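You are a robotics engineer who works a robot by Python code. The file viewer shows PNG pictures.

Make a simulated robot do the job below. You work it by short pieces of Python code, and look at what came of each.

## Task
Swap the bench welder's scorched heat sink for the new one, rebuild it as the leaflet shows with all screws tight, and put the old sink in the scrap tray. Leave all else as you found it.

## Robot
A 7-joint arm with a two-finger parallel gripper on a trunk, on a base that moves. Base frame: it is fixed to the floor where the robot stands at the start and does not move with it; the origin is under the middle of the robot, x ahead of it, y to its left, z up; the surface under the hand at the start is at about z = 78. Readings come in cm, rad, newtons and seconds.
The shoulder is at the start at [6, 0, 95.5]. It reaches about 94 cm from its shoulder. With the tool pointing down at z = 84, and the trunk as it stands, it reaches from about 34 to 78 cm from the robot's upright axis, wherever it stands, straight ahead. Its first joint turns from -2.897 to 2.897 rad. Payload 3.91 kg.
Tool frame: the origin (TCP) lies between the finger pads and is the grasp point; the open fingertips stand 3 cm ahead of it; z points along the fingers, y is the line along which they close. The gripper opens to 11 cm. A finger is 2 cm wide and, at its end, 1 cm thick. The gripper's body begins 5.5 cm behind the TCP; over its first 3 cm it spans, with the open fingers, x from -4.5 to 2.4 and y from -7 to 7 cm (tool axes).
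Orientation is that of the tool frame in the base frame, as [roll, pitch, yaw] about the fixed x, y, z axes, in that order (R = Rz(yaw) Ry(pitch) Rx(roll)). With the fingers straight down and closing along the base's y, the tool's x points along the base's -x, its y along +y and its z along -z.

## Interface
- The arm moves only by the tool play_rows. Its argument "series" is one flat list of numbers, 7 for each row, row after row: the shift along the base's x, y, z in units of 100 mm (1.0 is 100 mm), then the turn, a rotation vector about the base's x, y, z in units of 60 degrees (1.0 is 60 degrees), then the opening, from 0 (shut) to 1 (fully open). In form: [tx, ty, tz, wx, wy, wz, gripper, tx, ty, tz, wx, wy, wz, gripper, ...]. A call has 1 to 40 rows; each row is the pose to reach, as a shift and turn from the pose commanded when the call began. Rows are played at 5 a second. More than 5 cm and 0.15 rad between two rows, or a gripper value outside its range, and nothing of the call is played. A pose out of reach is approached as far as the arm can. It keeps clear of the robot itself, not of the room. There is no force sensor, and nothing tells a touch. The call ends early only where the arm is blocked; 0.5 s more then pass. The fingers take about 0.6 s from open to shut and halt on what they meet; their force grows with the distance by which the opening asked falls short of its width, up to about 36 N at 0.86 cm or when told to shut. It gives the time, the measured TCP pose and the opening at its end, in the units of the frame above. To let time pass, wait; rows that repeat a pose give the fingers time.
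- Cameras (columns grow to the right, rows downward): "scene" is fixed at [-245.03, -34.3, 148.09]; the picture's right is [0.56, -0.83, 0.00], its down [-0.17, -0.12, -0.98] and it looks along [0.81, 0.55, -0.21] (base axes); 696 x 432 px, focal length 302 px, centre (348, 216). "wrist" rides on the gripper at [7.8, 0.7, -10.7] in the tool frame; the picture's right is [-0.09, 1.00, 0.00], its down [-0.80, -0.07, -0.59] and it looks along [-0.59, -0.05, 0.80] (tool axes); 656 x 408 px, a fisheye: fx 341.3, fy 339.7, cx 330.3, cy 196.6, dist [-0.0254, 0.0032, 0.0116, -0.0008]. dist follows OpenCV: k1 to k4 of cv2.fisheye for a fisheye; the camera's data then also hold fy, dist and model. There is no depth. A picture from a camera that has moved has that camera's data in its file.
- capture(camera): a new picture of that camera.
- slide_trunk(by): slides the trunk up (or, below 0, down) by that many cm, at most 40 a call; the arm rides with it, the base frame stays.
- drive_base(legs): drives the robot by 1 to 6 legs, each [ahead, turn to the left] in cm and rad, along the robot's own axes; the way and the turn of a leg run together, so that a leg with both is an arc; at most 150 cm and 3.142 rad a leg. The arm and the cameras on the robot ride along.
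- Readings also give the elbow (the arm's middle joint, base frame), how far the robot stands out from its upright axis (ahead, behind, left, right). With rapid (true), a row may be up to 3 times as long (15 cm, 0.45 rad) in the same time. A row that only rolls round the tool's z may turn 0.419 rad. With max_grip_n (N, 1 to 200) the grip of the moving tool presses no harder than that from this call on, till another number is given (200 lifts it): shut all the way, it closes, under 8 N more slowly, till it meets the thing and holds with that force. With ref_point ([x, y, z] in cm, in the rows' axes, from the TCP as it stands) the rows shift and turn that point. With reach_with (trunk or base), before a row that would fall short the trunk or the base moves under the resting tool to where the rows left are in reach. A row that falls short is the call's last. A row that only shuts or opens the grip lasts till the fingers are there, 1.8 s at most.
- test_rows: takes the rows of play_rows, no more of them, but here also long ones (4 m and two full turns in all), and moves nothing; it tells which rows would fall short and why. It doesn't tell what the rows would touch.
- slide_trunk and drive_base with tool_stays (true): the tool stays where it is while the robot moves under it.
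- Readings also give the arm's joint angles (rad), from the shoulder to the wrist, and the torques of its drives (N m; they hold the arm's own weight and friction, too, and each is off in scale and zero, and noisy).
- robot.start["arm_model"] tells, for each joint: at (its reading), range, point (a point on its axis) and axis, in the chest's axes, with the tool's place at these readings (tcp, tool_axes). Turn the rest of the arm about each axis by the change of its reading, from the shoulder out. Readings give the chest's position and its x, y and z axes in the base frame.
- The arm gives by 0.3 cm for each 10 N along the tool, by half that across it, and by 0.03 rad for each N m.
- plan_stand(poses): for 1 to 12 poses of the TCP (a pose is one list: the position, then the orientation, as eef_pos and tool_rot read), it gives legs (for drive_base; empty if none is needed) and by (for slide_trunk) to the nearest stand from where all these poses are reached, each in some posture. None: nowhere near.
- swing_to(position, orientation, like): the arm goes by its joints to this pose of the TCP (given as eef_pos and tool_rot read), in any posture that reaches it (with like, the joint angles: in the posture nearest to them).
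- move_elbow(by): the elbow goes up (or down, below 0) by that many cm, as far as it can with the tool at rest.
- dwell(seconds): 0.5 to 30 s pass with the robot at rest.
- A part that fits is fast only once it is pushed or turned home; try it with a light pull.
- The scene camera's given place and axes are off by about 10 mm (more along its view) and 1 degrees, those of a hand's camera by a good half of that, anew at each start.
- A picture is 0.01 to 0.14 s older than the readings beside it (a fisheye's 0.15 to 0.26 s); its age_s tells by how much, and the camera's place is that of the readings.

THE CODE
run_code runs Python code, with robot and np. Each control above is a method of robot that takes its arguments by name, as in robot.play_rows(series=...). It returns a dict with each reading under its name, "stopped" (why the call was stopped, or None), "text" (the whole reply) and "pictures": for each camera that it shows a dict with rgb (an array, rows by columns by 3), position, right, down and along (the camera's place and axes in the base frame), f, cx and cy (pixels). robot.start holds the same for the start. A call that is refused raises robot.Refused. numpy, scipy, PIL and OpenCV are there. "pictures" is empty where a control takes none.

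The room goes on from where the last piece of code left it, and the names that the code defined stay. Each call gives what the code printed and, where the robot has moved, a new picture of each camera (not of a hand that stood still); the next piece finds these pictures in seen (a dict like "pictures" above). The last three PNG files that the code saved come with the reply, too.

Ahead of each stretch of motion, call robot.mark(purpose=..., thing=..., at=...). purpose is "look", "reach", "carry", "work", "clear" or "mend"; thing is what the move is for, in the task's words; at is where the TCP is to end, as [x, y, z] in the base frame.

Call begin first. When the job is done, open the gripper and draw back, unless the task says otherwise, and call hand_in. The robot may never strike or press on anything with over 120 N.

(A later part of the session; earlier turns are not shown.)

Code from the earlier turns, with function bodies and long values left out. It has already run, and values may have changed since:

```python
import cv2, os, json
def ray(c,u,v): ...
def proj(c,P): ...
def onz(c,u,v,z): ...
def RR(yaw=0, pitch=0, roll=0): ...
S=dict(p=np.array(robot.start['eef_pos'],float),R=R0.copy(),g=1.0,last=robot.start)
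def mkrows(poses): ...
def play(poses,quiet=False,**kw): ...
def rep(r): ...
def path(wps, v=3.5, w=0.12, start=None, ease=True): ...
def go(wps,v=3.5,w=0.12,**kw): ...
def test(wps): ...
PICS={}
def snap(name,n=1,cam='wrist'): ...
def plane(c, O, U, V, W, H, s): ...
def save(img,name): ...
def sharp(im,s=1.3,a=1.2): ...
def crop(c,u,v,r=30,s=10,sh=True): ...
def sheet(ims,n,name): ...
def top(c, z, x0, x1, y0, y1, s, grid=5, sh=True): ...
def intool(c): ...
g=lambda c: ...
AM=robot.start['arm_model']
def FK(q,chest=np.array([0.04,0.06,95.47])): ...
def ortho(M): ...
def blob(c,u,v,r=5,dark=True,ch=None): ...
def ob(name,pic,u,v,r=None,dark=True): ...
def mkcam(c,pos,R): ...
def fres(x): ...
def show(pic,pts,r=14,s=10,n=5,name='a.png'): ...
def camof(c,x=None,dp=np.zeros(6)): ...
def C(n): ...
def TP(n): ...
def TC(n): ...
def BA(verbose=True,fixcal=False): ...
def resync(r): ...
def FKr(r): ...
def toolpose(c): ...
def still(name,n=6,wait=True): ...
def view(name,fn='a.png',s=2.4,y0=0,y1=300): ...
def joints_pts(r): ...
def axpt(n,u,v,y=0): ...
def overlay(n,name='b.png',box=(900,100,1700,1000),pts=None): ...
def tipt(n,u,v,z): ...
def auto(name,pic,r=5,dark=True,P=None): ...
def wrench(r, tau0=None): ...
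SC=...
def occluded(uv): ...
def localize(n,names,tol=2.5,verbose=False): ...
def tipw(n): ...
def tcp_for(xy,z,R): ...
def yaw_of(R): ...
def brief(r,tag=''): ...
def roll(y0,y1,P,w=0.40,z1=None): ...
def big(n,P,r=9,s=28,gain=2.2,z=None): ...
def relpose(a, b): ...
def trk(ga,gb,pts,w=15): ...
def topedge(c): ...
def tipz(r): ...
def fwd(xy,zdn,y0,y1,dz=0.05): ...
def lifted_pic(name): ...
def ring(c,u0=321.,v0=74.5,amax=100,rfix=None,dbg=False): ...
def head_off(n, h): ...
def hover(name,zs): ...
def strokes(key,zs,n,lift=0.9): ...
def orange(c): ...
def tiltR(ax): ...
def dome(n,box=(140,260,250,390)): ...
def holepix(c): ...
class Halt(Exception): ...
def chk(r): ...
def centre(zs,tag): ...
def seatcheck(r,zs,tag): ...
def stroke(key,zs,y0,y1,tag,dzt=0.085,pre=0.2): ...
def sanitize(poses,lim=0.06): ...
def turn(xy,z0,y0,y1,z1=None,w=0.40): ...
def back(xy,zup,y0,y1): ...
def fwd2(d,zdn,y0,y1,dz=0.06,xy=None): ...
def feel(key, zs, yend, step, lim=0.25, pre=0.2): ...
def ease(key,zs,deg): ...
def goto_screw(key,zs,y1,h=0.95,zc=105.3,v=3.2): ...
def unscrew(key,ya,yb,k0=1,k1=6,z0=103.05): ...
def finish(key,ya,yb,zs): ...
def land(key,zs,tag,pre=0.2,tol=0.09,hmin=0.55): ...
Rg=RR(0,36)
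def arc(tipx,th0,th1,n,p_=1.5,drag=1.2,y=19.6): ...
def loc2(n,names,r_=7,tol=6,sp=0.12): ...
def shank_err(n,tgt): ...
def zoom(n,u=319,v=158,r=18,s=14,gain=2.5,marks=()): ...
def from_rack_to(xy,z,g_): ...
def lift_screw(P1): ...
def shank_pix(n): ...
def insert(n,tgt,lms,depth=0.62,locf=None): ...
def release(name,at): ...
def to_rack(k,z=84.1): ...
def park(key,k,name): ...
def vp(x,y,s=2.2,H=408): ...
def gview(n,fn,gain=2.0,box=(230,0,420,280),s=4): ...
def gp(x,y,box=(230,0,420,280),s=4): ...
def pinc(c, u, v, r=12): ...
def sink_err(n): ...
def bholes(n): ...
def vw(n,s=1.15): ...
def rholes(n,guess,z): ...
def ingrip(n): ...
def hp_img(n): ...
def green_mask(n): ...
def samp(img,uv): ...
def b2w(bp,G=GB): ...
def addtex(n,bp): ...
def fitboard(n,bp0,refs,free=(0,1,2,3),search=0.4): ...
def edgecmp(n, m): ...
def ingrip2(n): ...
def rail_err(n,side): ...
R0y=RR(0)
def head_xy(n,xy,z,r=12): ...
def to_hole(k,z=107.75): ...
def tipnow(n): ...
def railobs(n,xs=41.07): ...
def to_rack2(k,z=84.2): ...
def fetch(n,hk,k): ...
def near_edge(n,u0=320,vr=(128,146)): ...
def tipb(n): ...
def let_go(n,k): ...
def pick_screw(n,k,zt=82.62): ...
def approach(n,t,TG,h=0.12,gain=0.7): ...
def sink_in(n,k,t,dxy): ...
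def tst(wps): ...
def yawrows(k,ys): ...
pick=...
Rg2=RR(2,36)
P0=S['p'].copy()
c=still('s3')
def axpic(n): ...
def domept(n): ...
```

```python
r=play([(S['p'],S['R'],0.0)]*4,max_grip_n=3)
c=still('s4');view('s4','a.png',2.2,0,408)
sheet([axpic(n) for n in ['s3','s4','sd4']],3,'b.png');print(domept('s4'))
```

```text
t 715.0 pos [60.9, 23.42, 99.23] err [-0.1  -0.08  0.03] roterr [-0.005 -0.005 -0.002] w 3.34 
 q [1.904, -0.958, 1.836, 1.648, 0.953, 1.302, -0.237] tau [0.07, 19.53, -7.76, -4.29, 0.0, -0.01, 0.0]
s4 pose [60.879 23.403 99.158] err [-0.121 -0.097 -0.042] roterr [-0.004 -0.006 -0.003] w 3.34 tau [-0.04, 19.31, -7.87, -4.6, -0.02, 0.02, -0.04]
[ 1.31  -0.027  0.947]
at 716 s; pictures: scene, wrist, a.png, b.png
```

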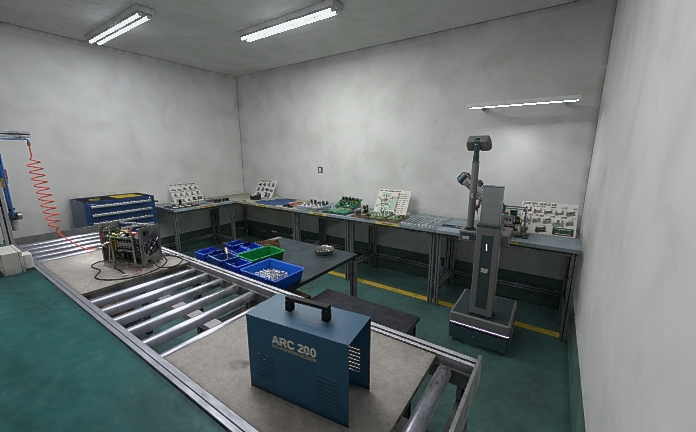

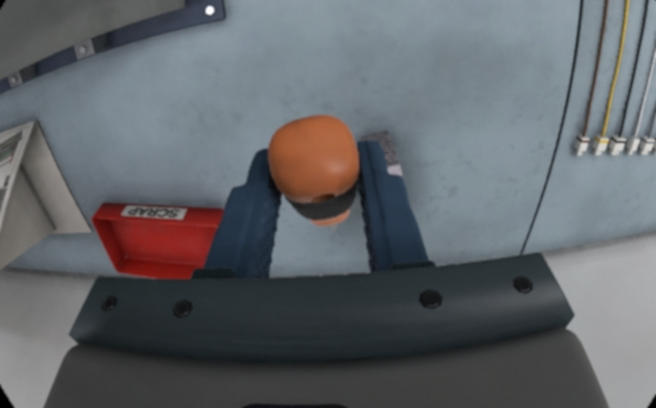

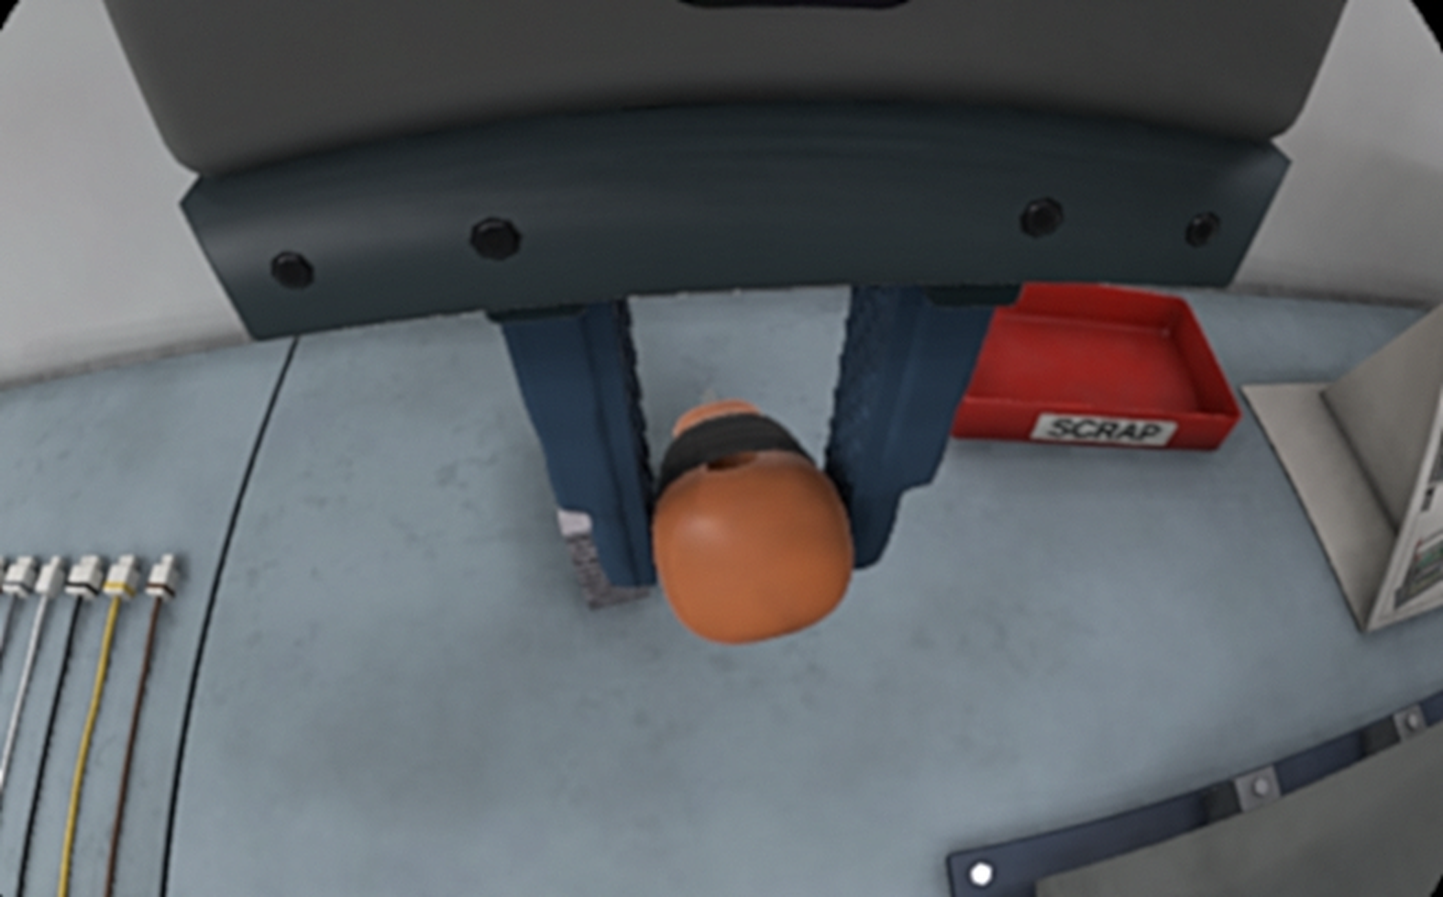

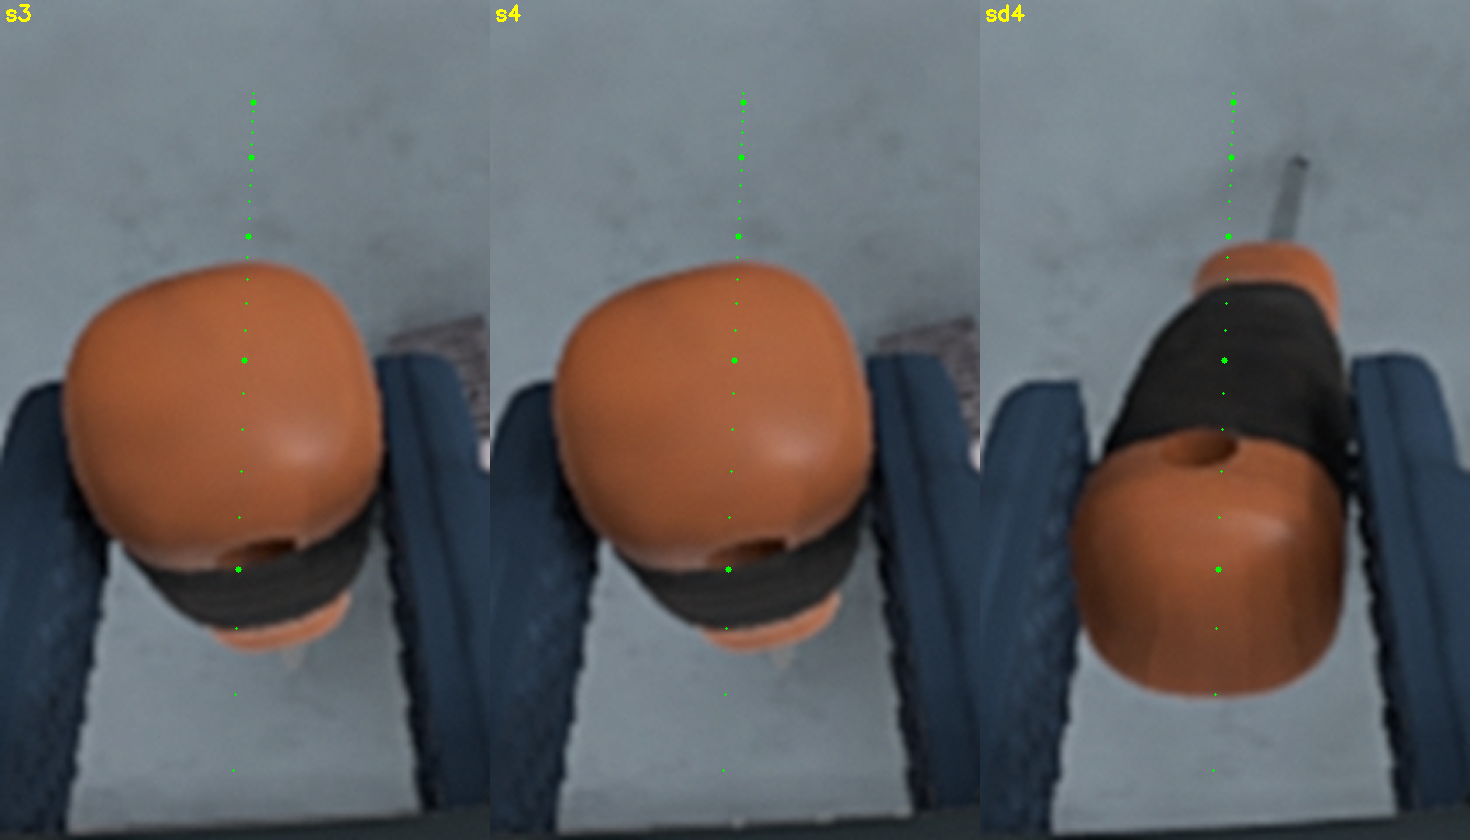

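```python
r=play([(S['p'],S['R'],0.0)]*3,max_grip_n=1.8)
c=still('s5');view('s5','a.png',2.2,0,408)
sheet([axpic(n) for n in ['s4','s5','sd4']],3,'b.png');print(domept('s5'))
```

```text
t 716.2 pos [60.9, 23.42, 99.23] err [-0.1  -0.08  0.03] roterr [-0.005 -0.005 -0.002] w 3.34 
 q [1.904, -0.958, 1.836, 1.648, 0.953, 1.302, -0.237] tau [-0.01, 19.23, -7.83, -4.65, -0.05, 0.01, -0.04]
s5 pose [60.879 23.402 99.158] err [-0.121 -0.098 -0.042] roterr [-0.005 -0.007 -0.004] w 3.34 tau [0.02, 19.12, -7.77, -4.23, -0.03, 0.02, 0.0]
[ 1.31  -0.027  0.947]
at 717 s; pictures: scene, wrist, a.png, b.png
```

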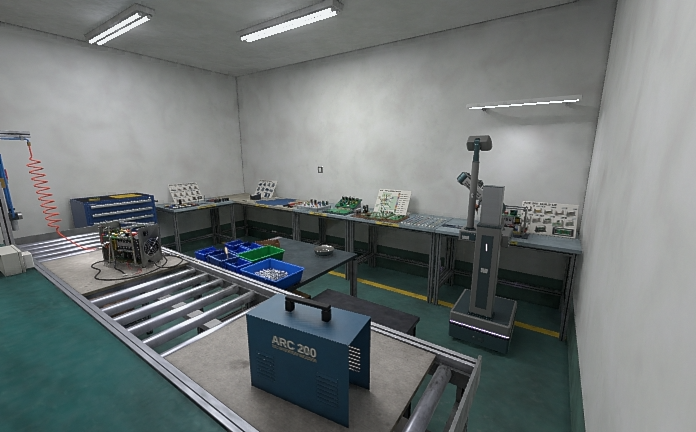

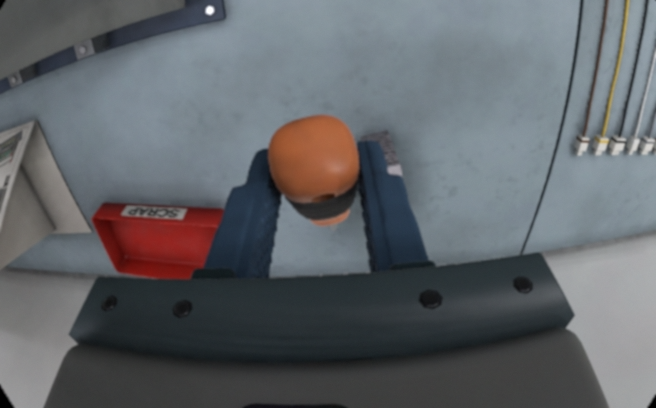

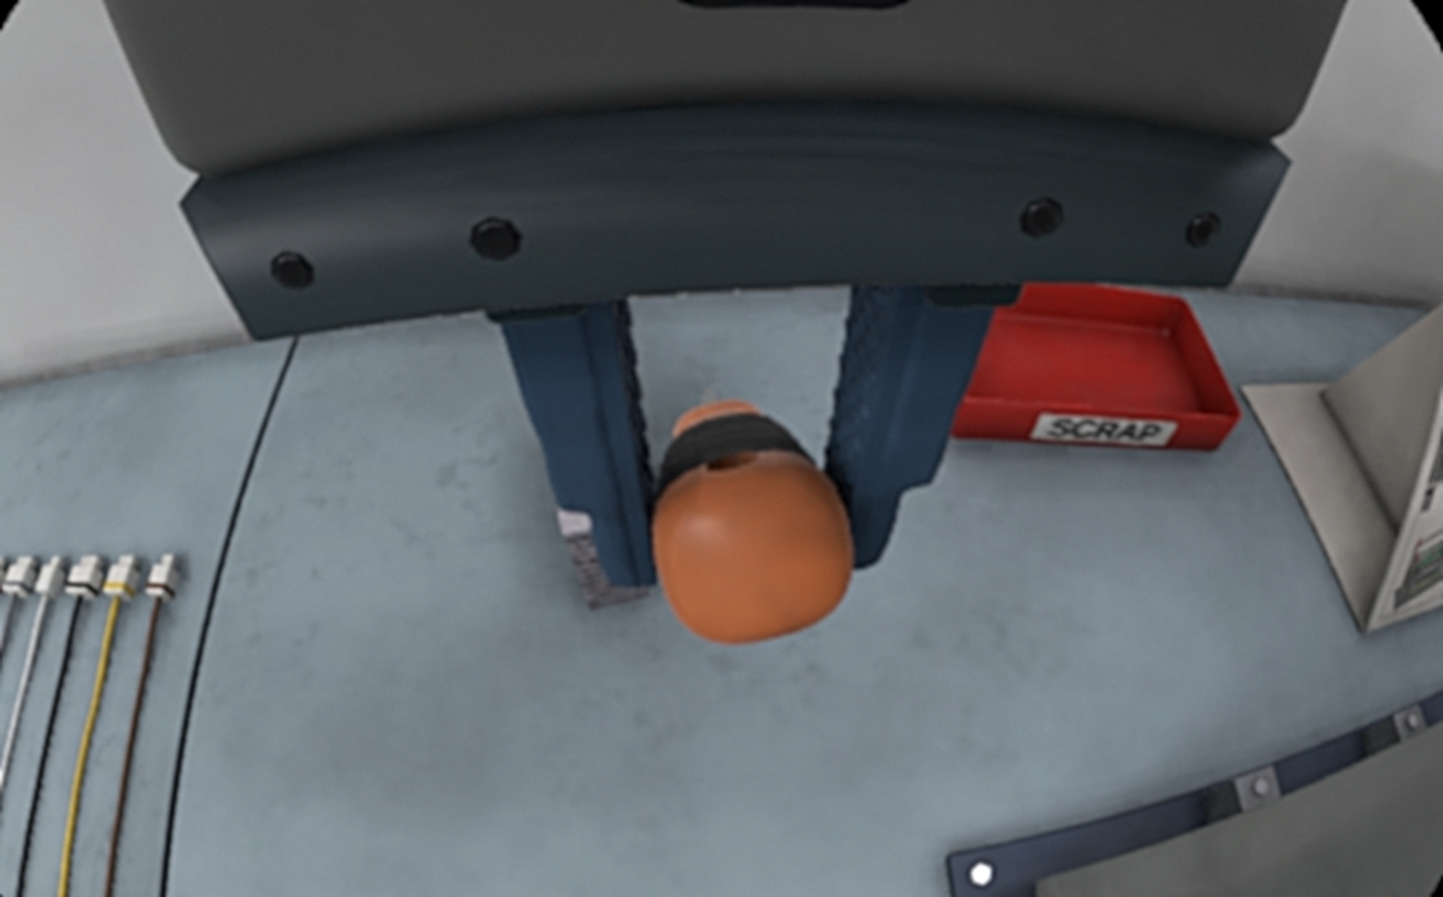

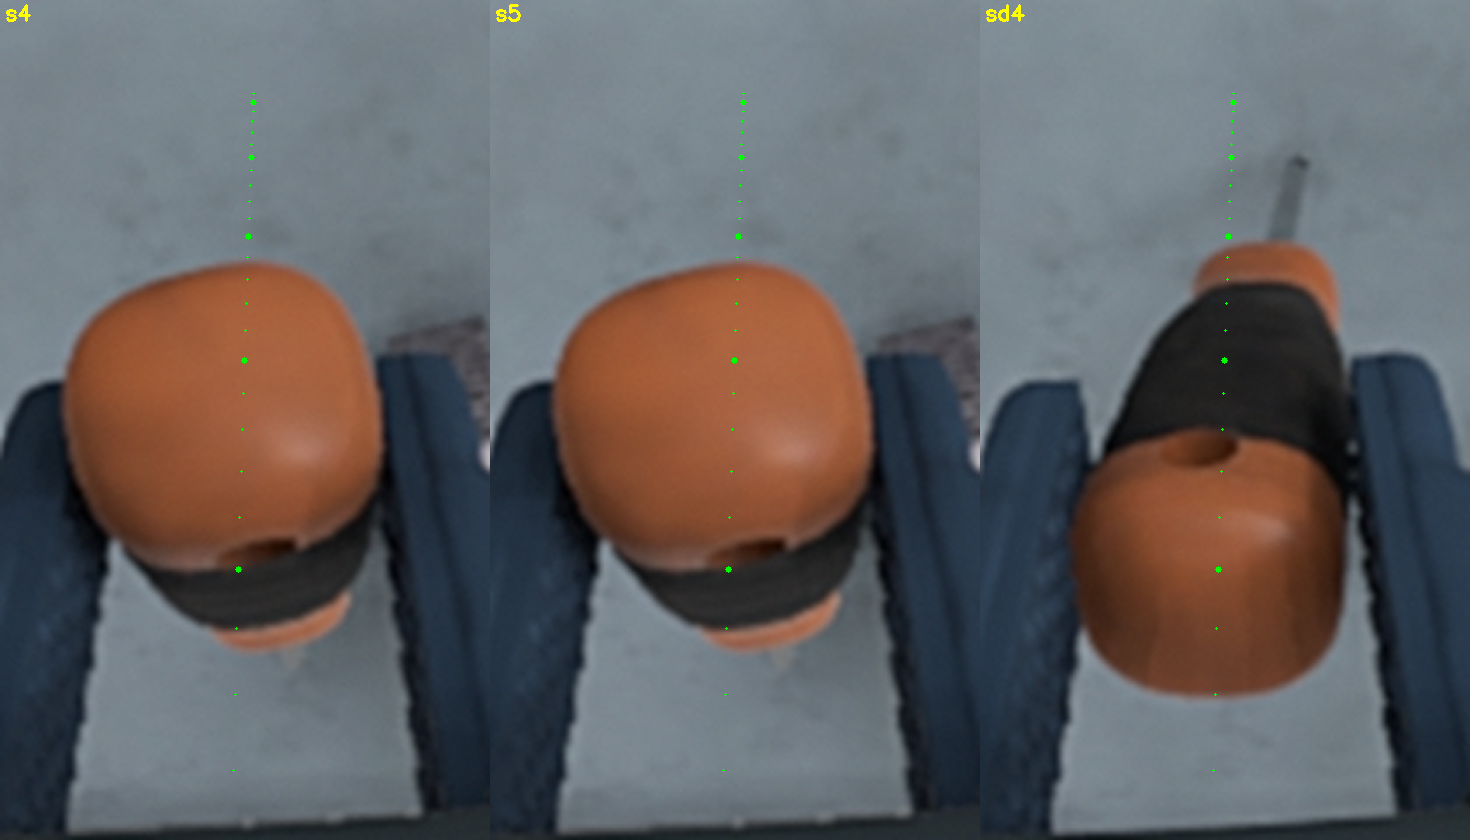

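```python
sheet([zoom('s5',333,228,12,20,1.3),zoom('s1',337,173,12,20,1.3)],2,'b.png')
D=domept('s5');t=TC('s5');d=ray(t,332.7,232)
from scipy.optimize import brentq
lam=brentq(lambda l:np.linalg.norm(t['position']+l*d-D)-18.65,15,45);TT=t['position']+lam*d;axd=(TT-D)/18.65
print('tip in tool',TT,'angle',np.degrees(np.arctan2(-axd[0],axd[2])),'lateral',np.degrees(np.arcsin(axd[1])))
P,R=TP('s2');print('tip in world at pick',P+R@TT)
print('tip now',TP('s5')[0]+TP('s5')[1]@TT)
for x in [56,60]:
  for pt in [-30,-36,-42,-48]:
    print(x,pt,tst([((x,23.5,99),RR(0,pt/2)),((x,23.5,98),RR(0,pt)),((x,23.5,95),RR(0,pt)),((x+3,23.5,97),RR(0,0))]))
```

```text
tip in tool [-13.087  -0.158  12.801] angle 50.5352552705265 lateral -0.4018981538203889
tip in world at pick [82.081 19.9   78.708]
tip now [74.055 23.13  86.45 ]
56 -30 every row is in reach
56 -36 every row is in reach
56 -42 every row is in reach
56 -48 every row is in reach
60 -30 every row is in reach
60 -36 every row is in reach
60 -42 every row is in reach
60 -48 every row is in reach
at 717 s; pictures: scene, wrist, b.png
```

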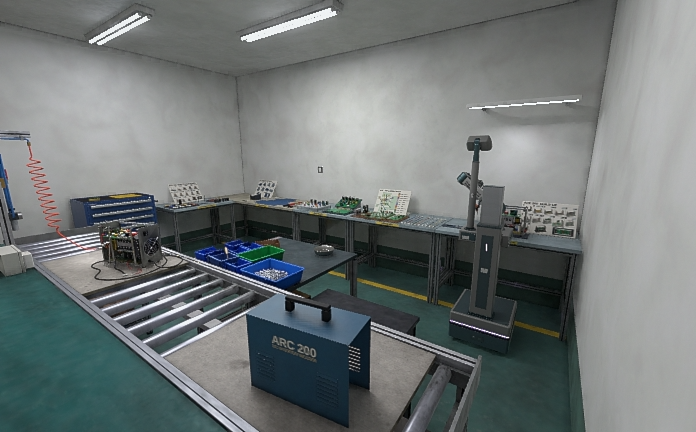

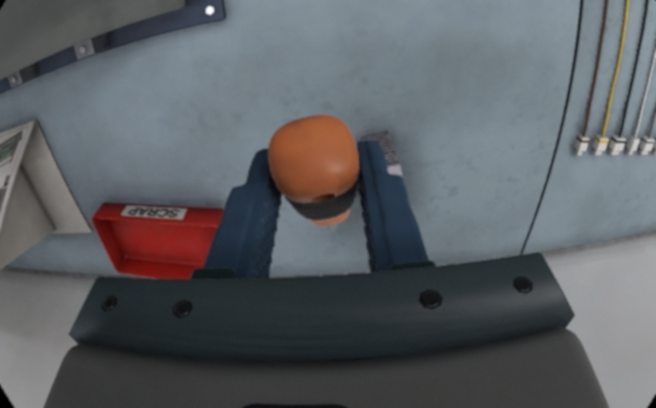

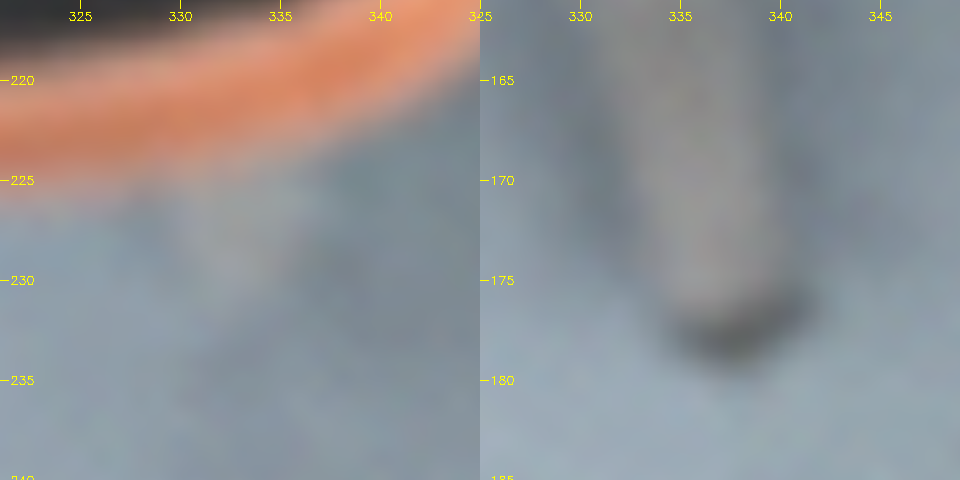

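```python
robot.mark(purpose='mend',thing='screwdriver',at=[63,23.4,95.1])
T0=np.array([63.0,23.4,78.0]);Kp=np.array([0,0,2.0])
def over(th,pt,L):
    R=RR(0,pt);piv=T0+L*np.array([-np.sin(np.radians(th)),0,np.cos(np.radians(th))]);return (piv-R@Kp,R,0)
go([over(8.5,-42,17.9)],w=0.11,quiet=True,max_grip_n=3)
tau0=np.array(S['last']['joint torques'])
go([over(8.5,-42,16.7)+(0.35,)],quiet=True)
c=still('s6');print(wrench(S['last'],tau0),domept('s6'));P,R=TP('s6');print(P+R@TT)
sheet([axpic(n) for n in ['s5','s6']],3,'b.png')
```

```text
s6 pose [61.766 23.236 96.291] err [-0.103 -0.164  0.288] roterr [-0.    -0.003  0.003] w 3.33 tau [0.03, 21.59, -3.99, -3.8, 0.03, -0.29, 0.0]
[-3.583 -0.214 -8.027  0.081 -0.74   0.027] [ 1.364 -0.058  0.957]
[62.984 23.074 78.025]
at 720 s; pictures: scene, wrist, b.png
```

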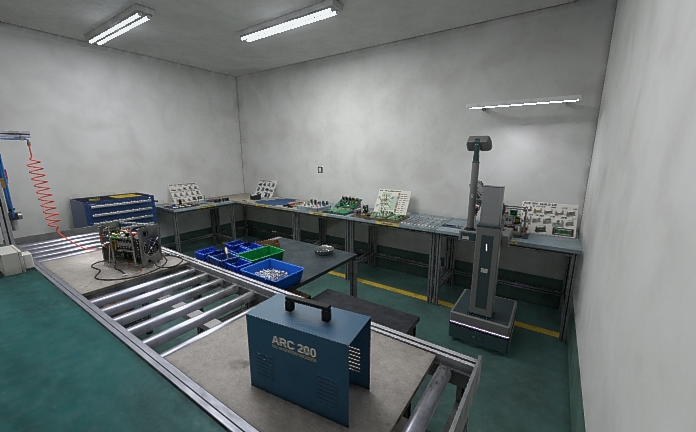

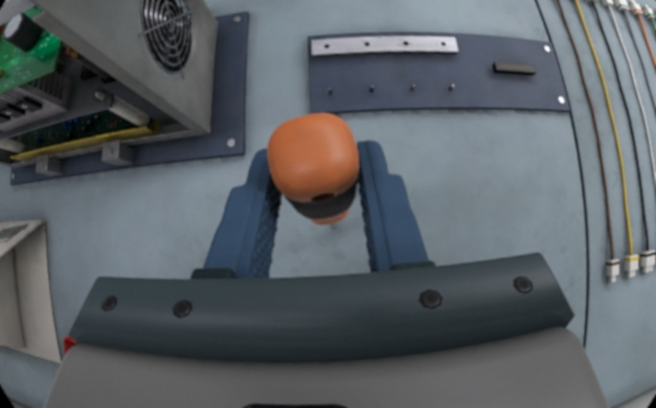

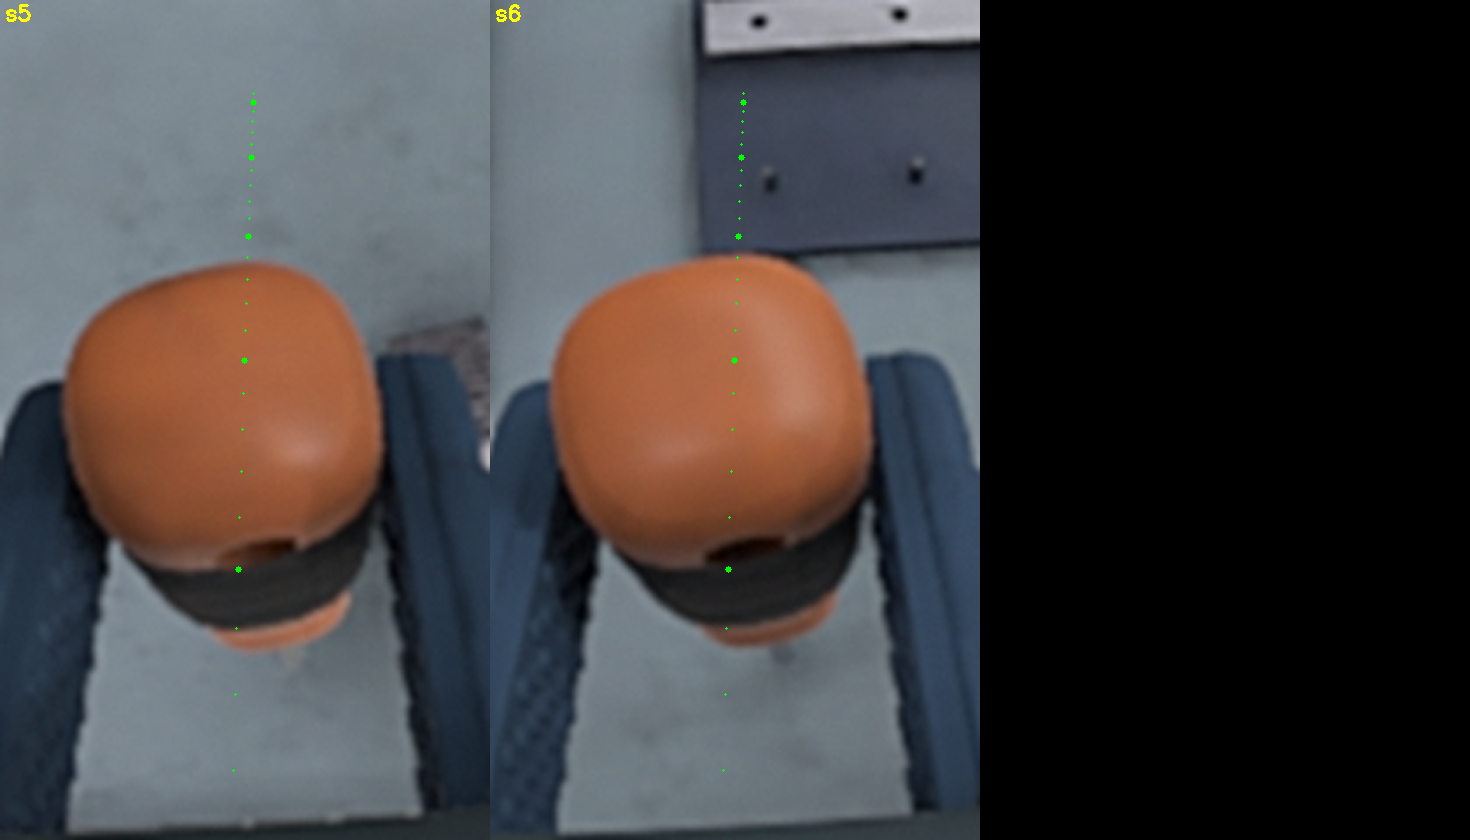

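```python
ps=[]
for i in range(1,11):
    s=i/10;T0=np.array([63.0+0.1*s,23.4-0.2*s,78.0]);ps.append(over(8.5*(1-s),-42*(1-s),16.7-0.3*s))
play(ps,quiet=True)
c=still('s7');print(domept('s7'),holepix(c));view('s7','a.png',2.2,0,408)
sheet([axpic(n) for n in ['s7','sd4','m5']],3,'b.png')
```

```text
s7 pose [63.087 23.048 96.351] err [-0.013 -0.152 -0.049] roterr [-0.007 -0.003 -0.   ] w 3.18 tau [0.12, 20.05, -6.49, -5.16, -0.01, 0.07, -0.01]
[ 0.991 -0.03  -0.112] [0. 0. 0.]
at 723 s; pictures: scene, wrist, a.png, b.png
```

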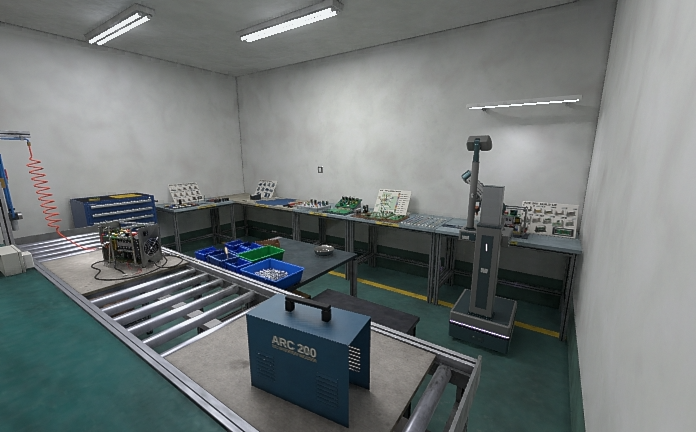

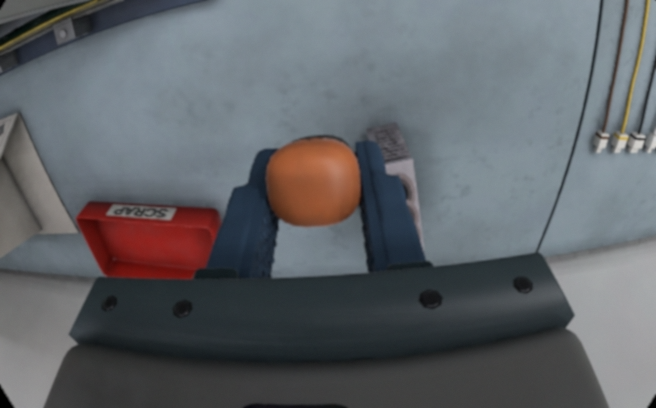

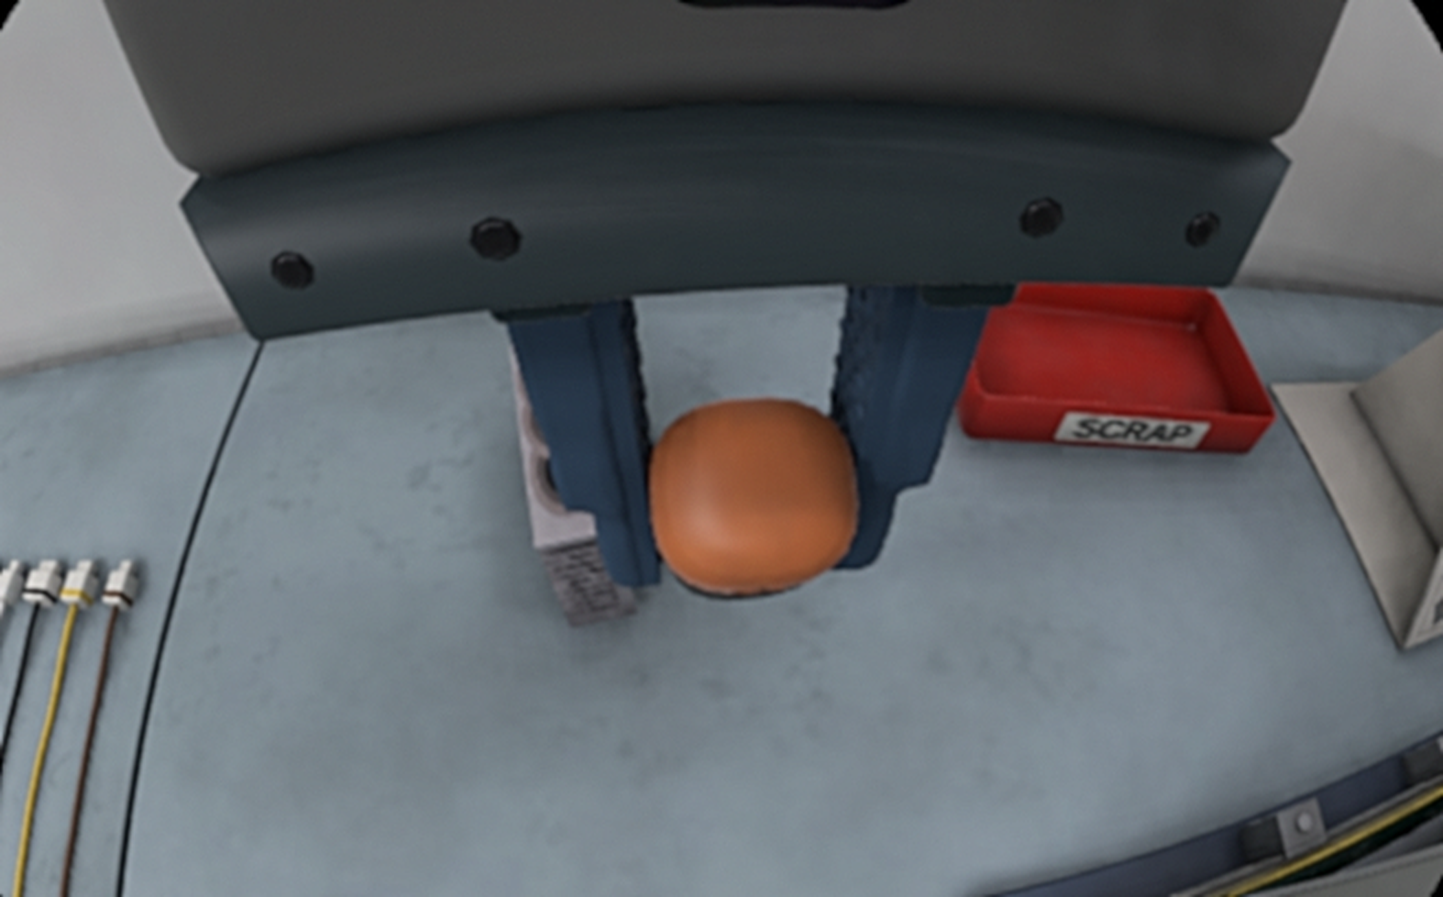

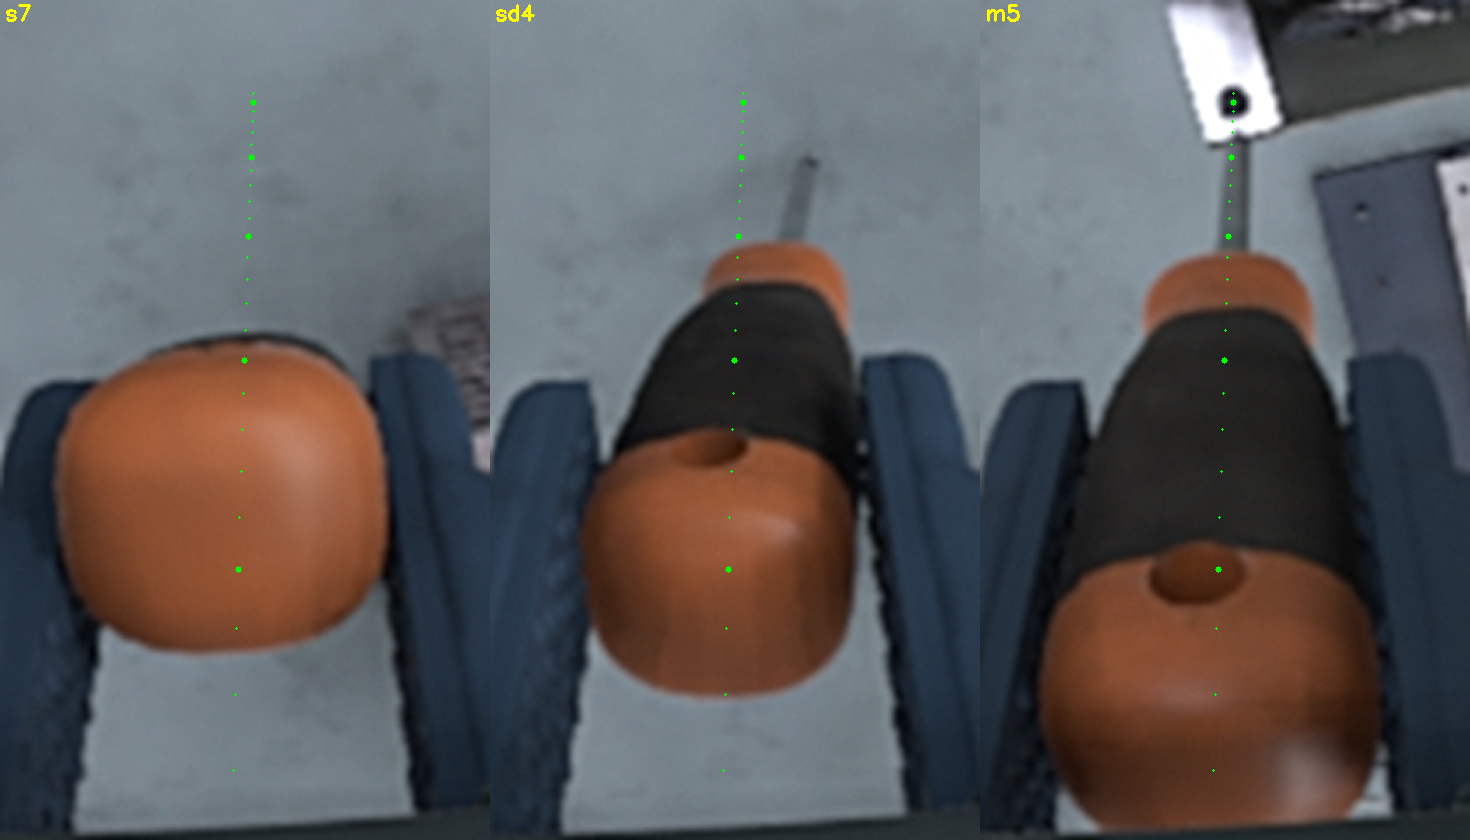

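```python
def over2(th,pt,L,K,T):
    R=RR(0,pt);piv=np.array(T)+L*np.array([-np.sin(np.radians(th)),0,np.cos(np.radians(th))]);return (piv-R@np.array(K),R,0)
K1=[0.42,0,1.27];T1=[63.0,23.2,78.0]
go([over2(-2,-24.5,17.9,K1,T1)],w=0.11,quiet=True)
tau0=np.array(S['last']['joint torques'])
r=go([over2(-2,-24.5,16.9,K1,T1)+(0.35,)],quiet=True);w_=wrench(r,tau0);print(w_,r['eef_pos'],S['p'])
if w_[2]<-2.5:
    ps=[over2(-2+2*s,-24.5+44.5*s,16.9-0.75*s,K1,T1) for s in np.arange(1,11)/10]
    play(ps,quiet=True)
c=still('s8');print(domept('s8'),holepix(c),wrench(S['last'],tau0));view('s8','a.png',2.2,0,408)
sheet([axpic(n) for n in ['s7','s8','m5']],3,'b.png')
```

```text
[-0.736  0.291 -6.642 -0.121 -0.123  0.033] [64.45, 23.2, 96.07] [64.499 23.2   95.871]
s8 pose [62.795 22.875 95.667] err [-0.165 -0.325  0.18 ] roterr [ 0.001 -0.005 -0.002] w 3.2 tau [0.27, 15.65, -5.8, -3.97, -0.16, -0.24, 0.03]
[-0.497 -0.093 -0.972] [311.896 206.742 550.   ] [  9.144   2.096 -11.477  -1.029   0.248  -0.456]
at 728 s; pictures: scene, wrist, a.png, b.png
```

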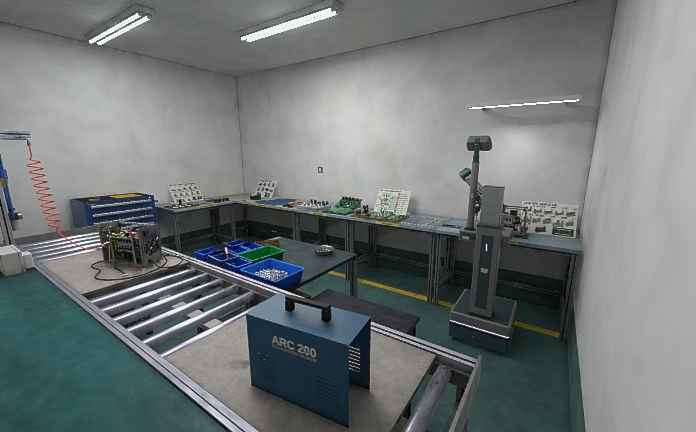

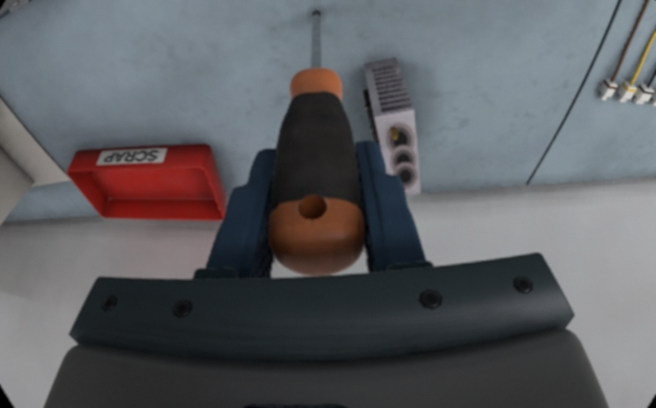

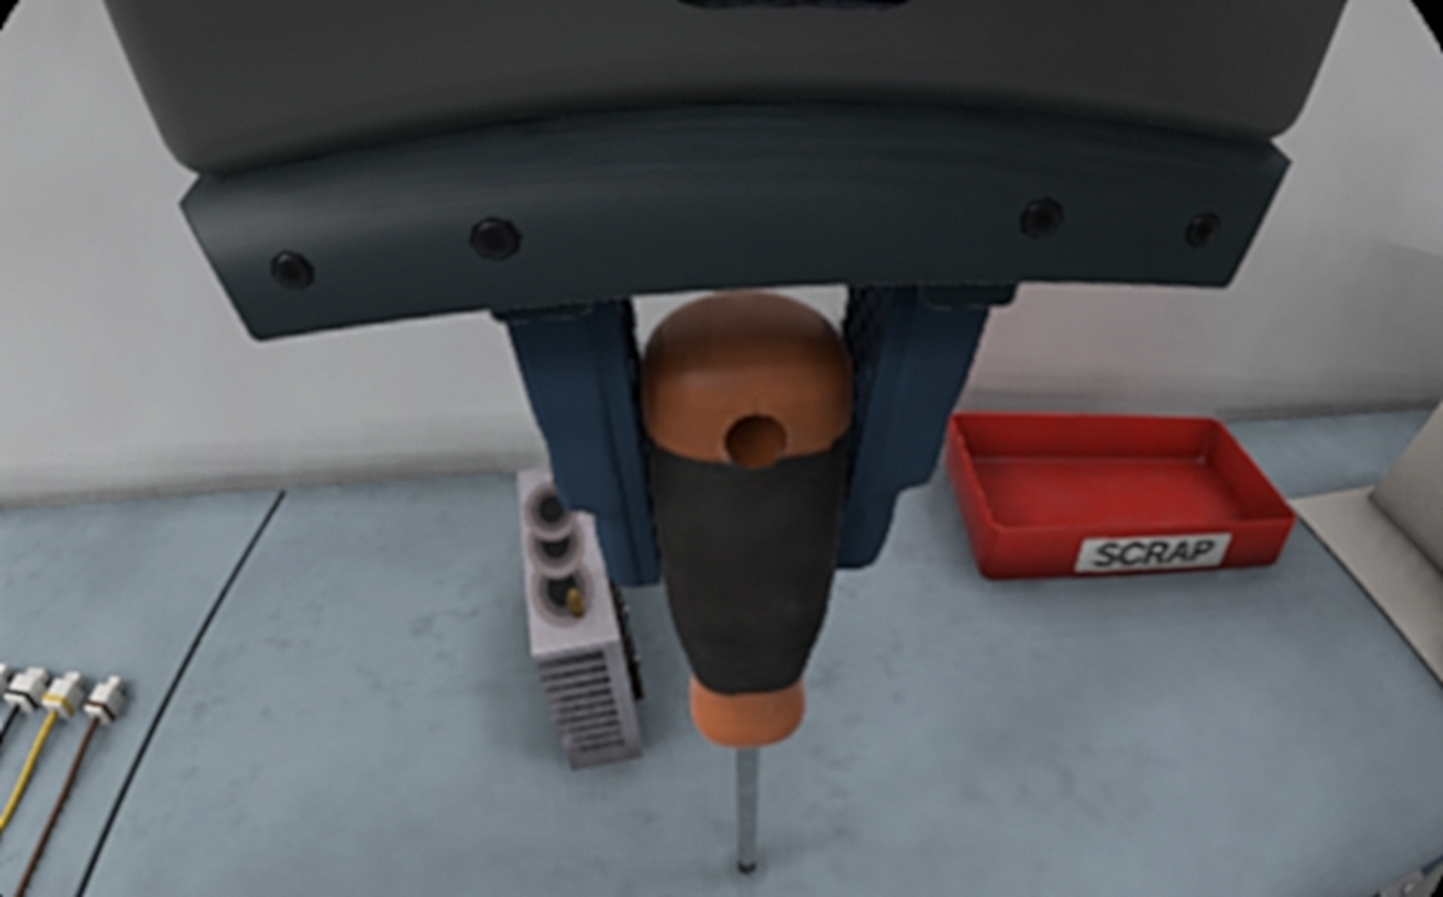

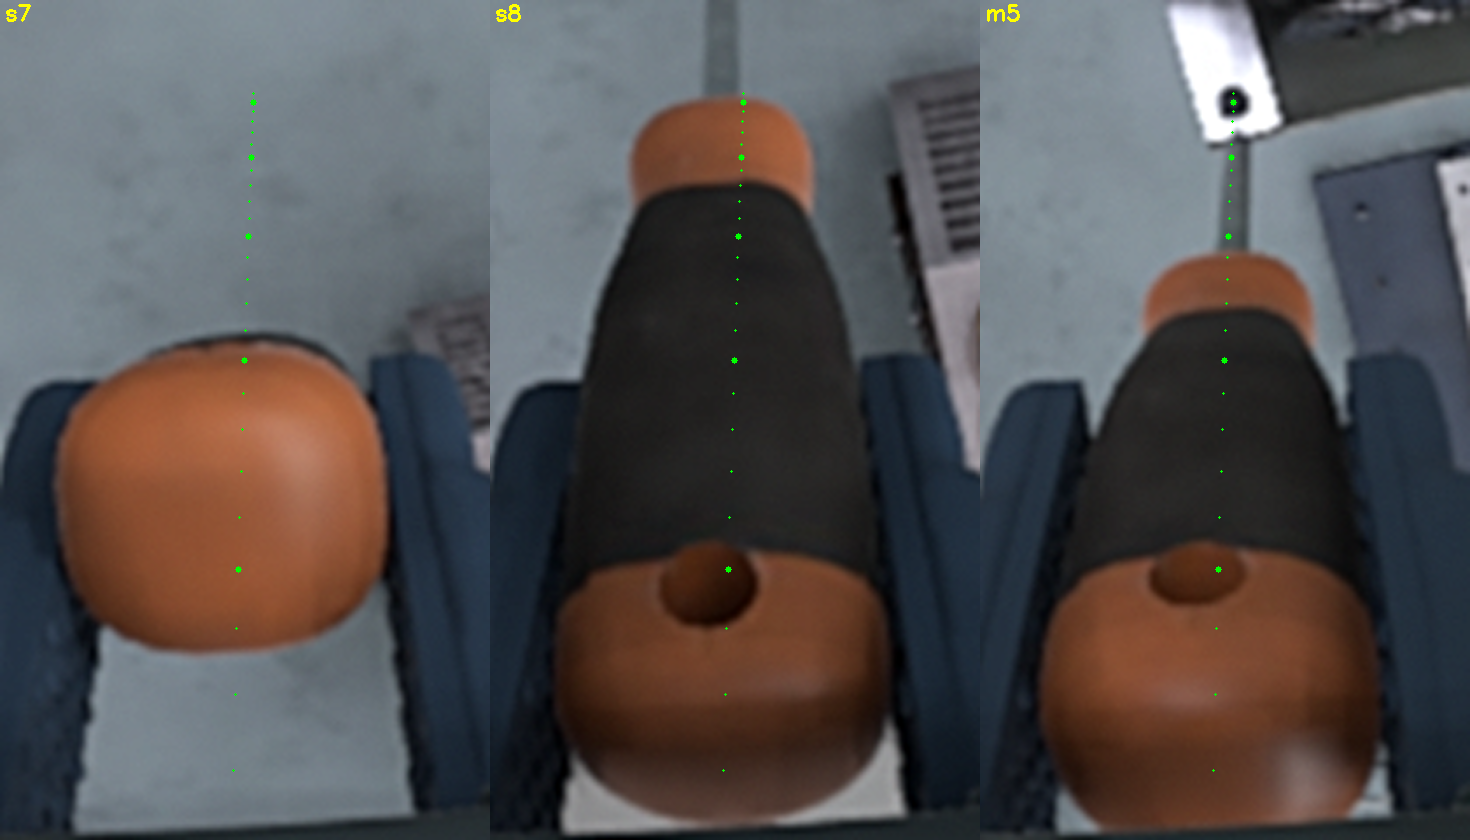

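```python
Tw=onz(C('s8'),316.3,12.8,78.05);P,R=TP('s8');Tt=R.T@(Tw-P);D=domept('s8');u=(Tt-D)/np.linalg.norm(Tt-D);print(Tw,Tt,np.linalg.norm(Tt-D),np.degrees(np.arctan2(-u[0],u[2])))
K2=D+1.5*u;K2[1]=0;print(K2)
Pa=S['p']+S['R']@K2;Rf=R0y
Pf=np.array([Tw[0]+0.1,Tw[1]+0.2,95.0]);Pb=Pf+Rf@K2
ps=[]
for s in np.arange(1,7)/6:
    R=RR(0,20*(1-s));ps.append((Pa+(Pb-Pa)*s-R@K2,R,0))
print(Pa,Pb)
play(ps,quiet=True)
c=still('s9');print(domept('s9'),holepix(c));
sheet([axpic(n) for n in ['s9','h1','m5']],3,'b.png')
sheet([zoom(n,322,78,14,16,1.5) for n in ['s9','sd6']],2,'a.png')
```

```text
[63.441 22.966 78.05 ] [ 5.51   0.072 16.746] 18.708576955172138 -18.729518434108392
[-0.016  0.     0.449]
[63.129 23.2   95.071] [63.557 23.166 94.551]
s9 pose [63.506 23.093 95.124] err [-0.035 -0.074  0.124] roterr [-0.004 -0.001 -0.002] w 3.2 tau [0.06, 18.65, -5.85, -3.75, -0.19, 0.08, 0.01]
[ 0.174 -0.062 -1.585] [307.812 191.138 377.   ]
at 730 s; pictures: scene, wrist, b.png, a.png
```

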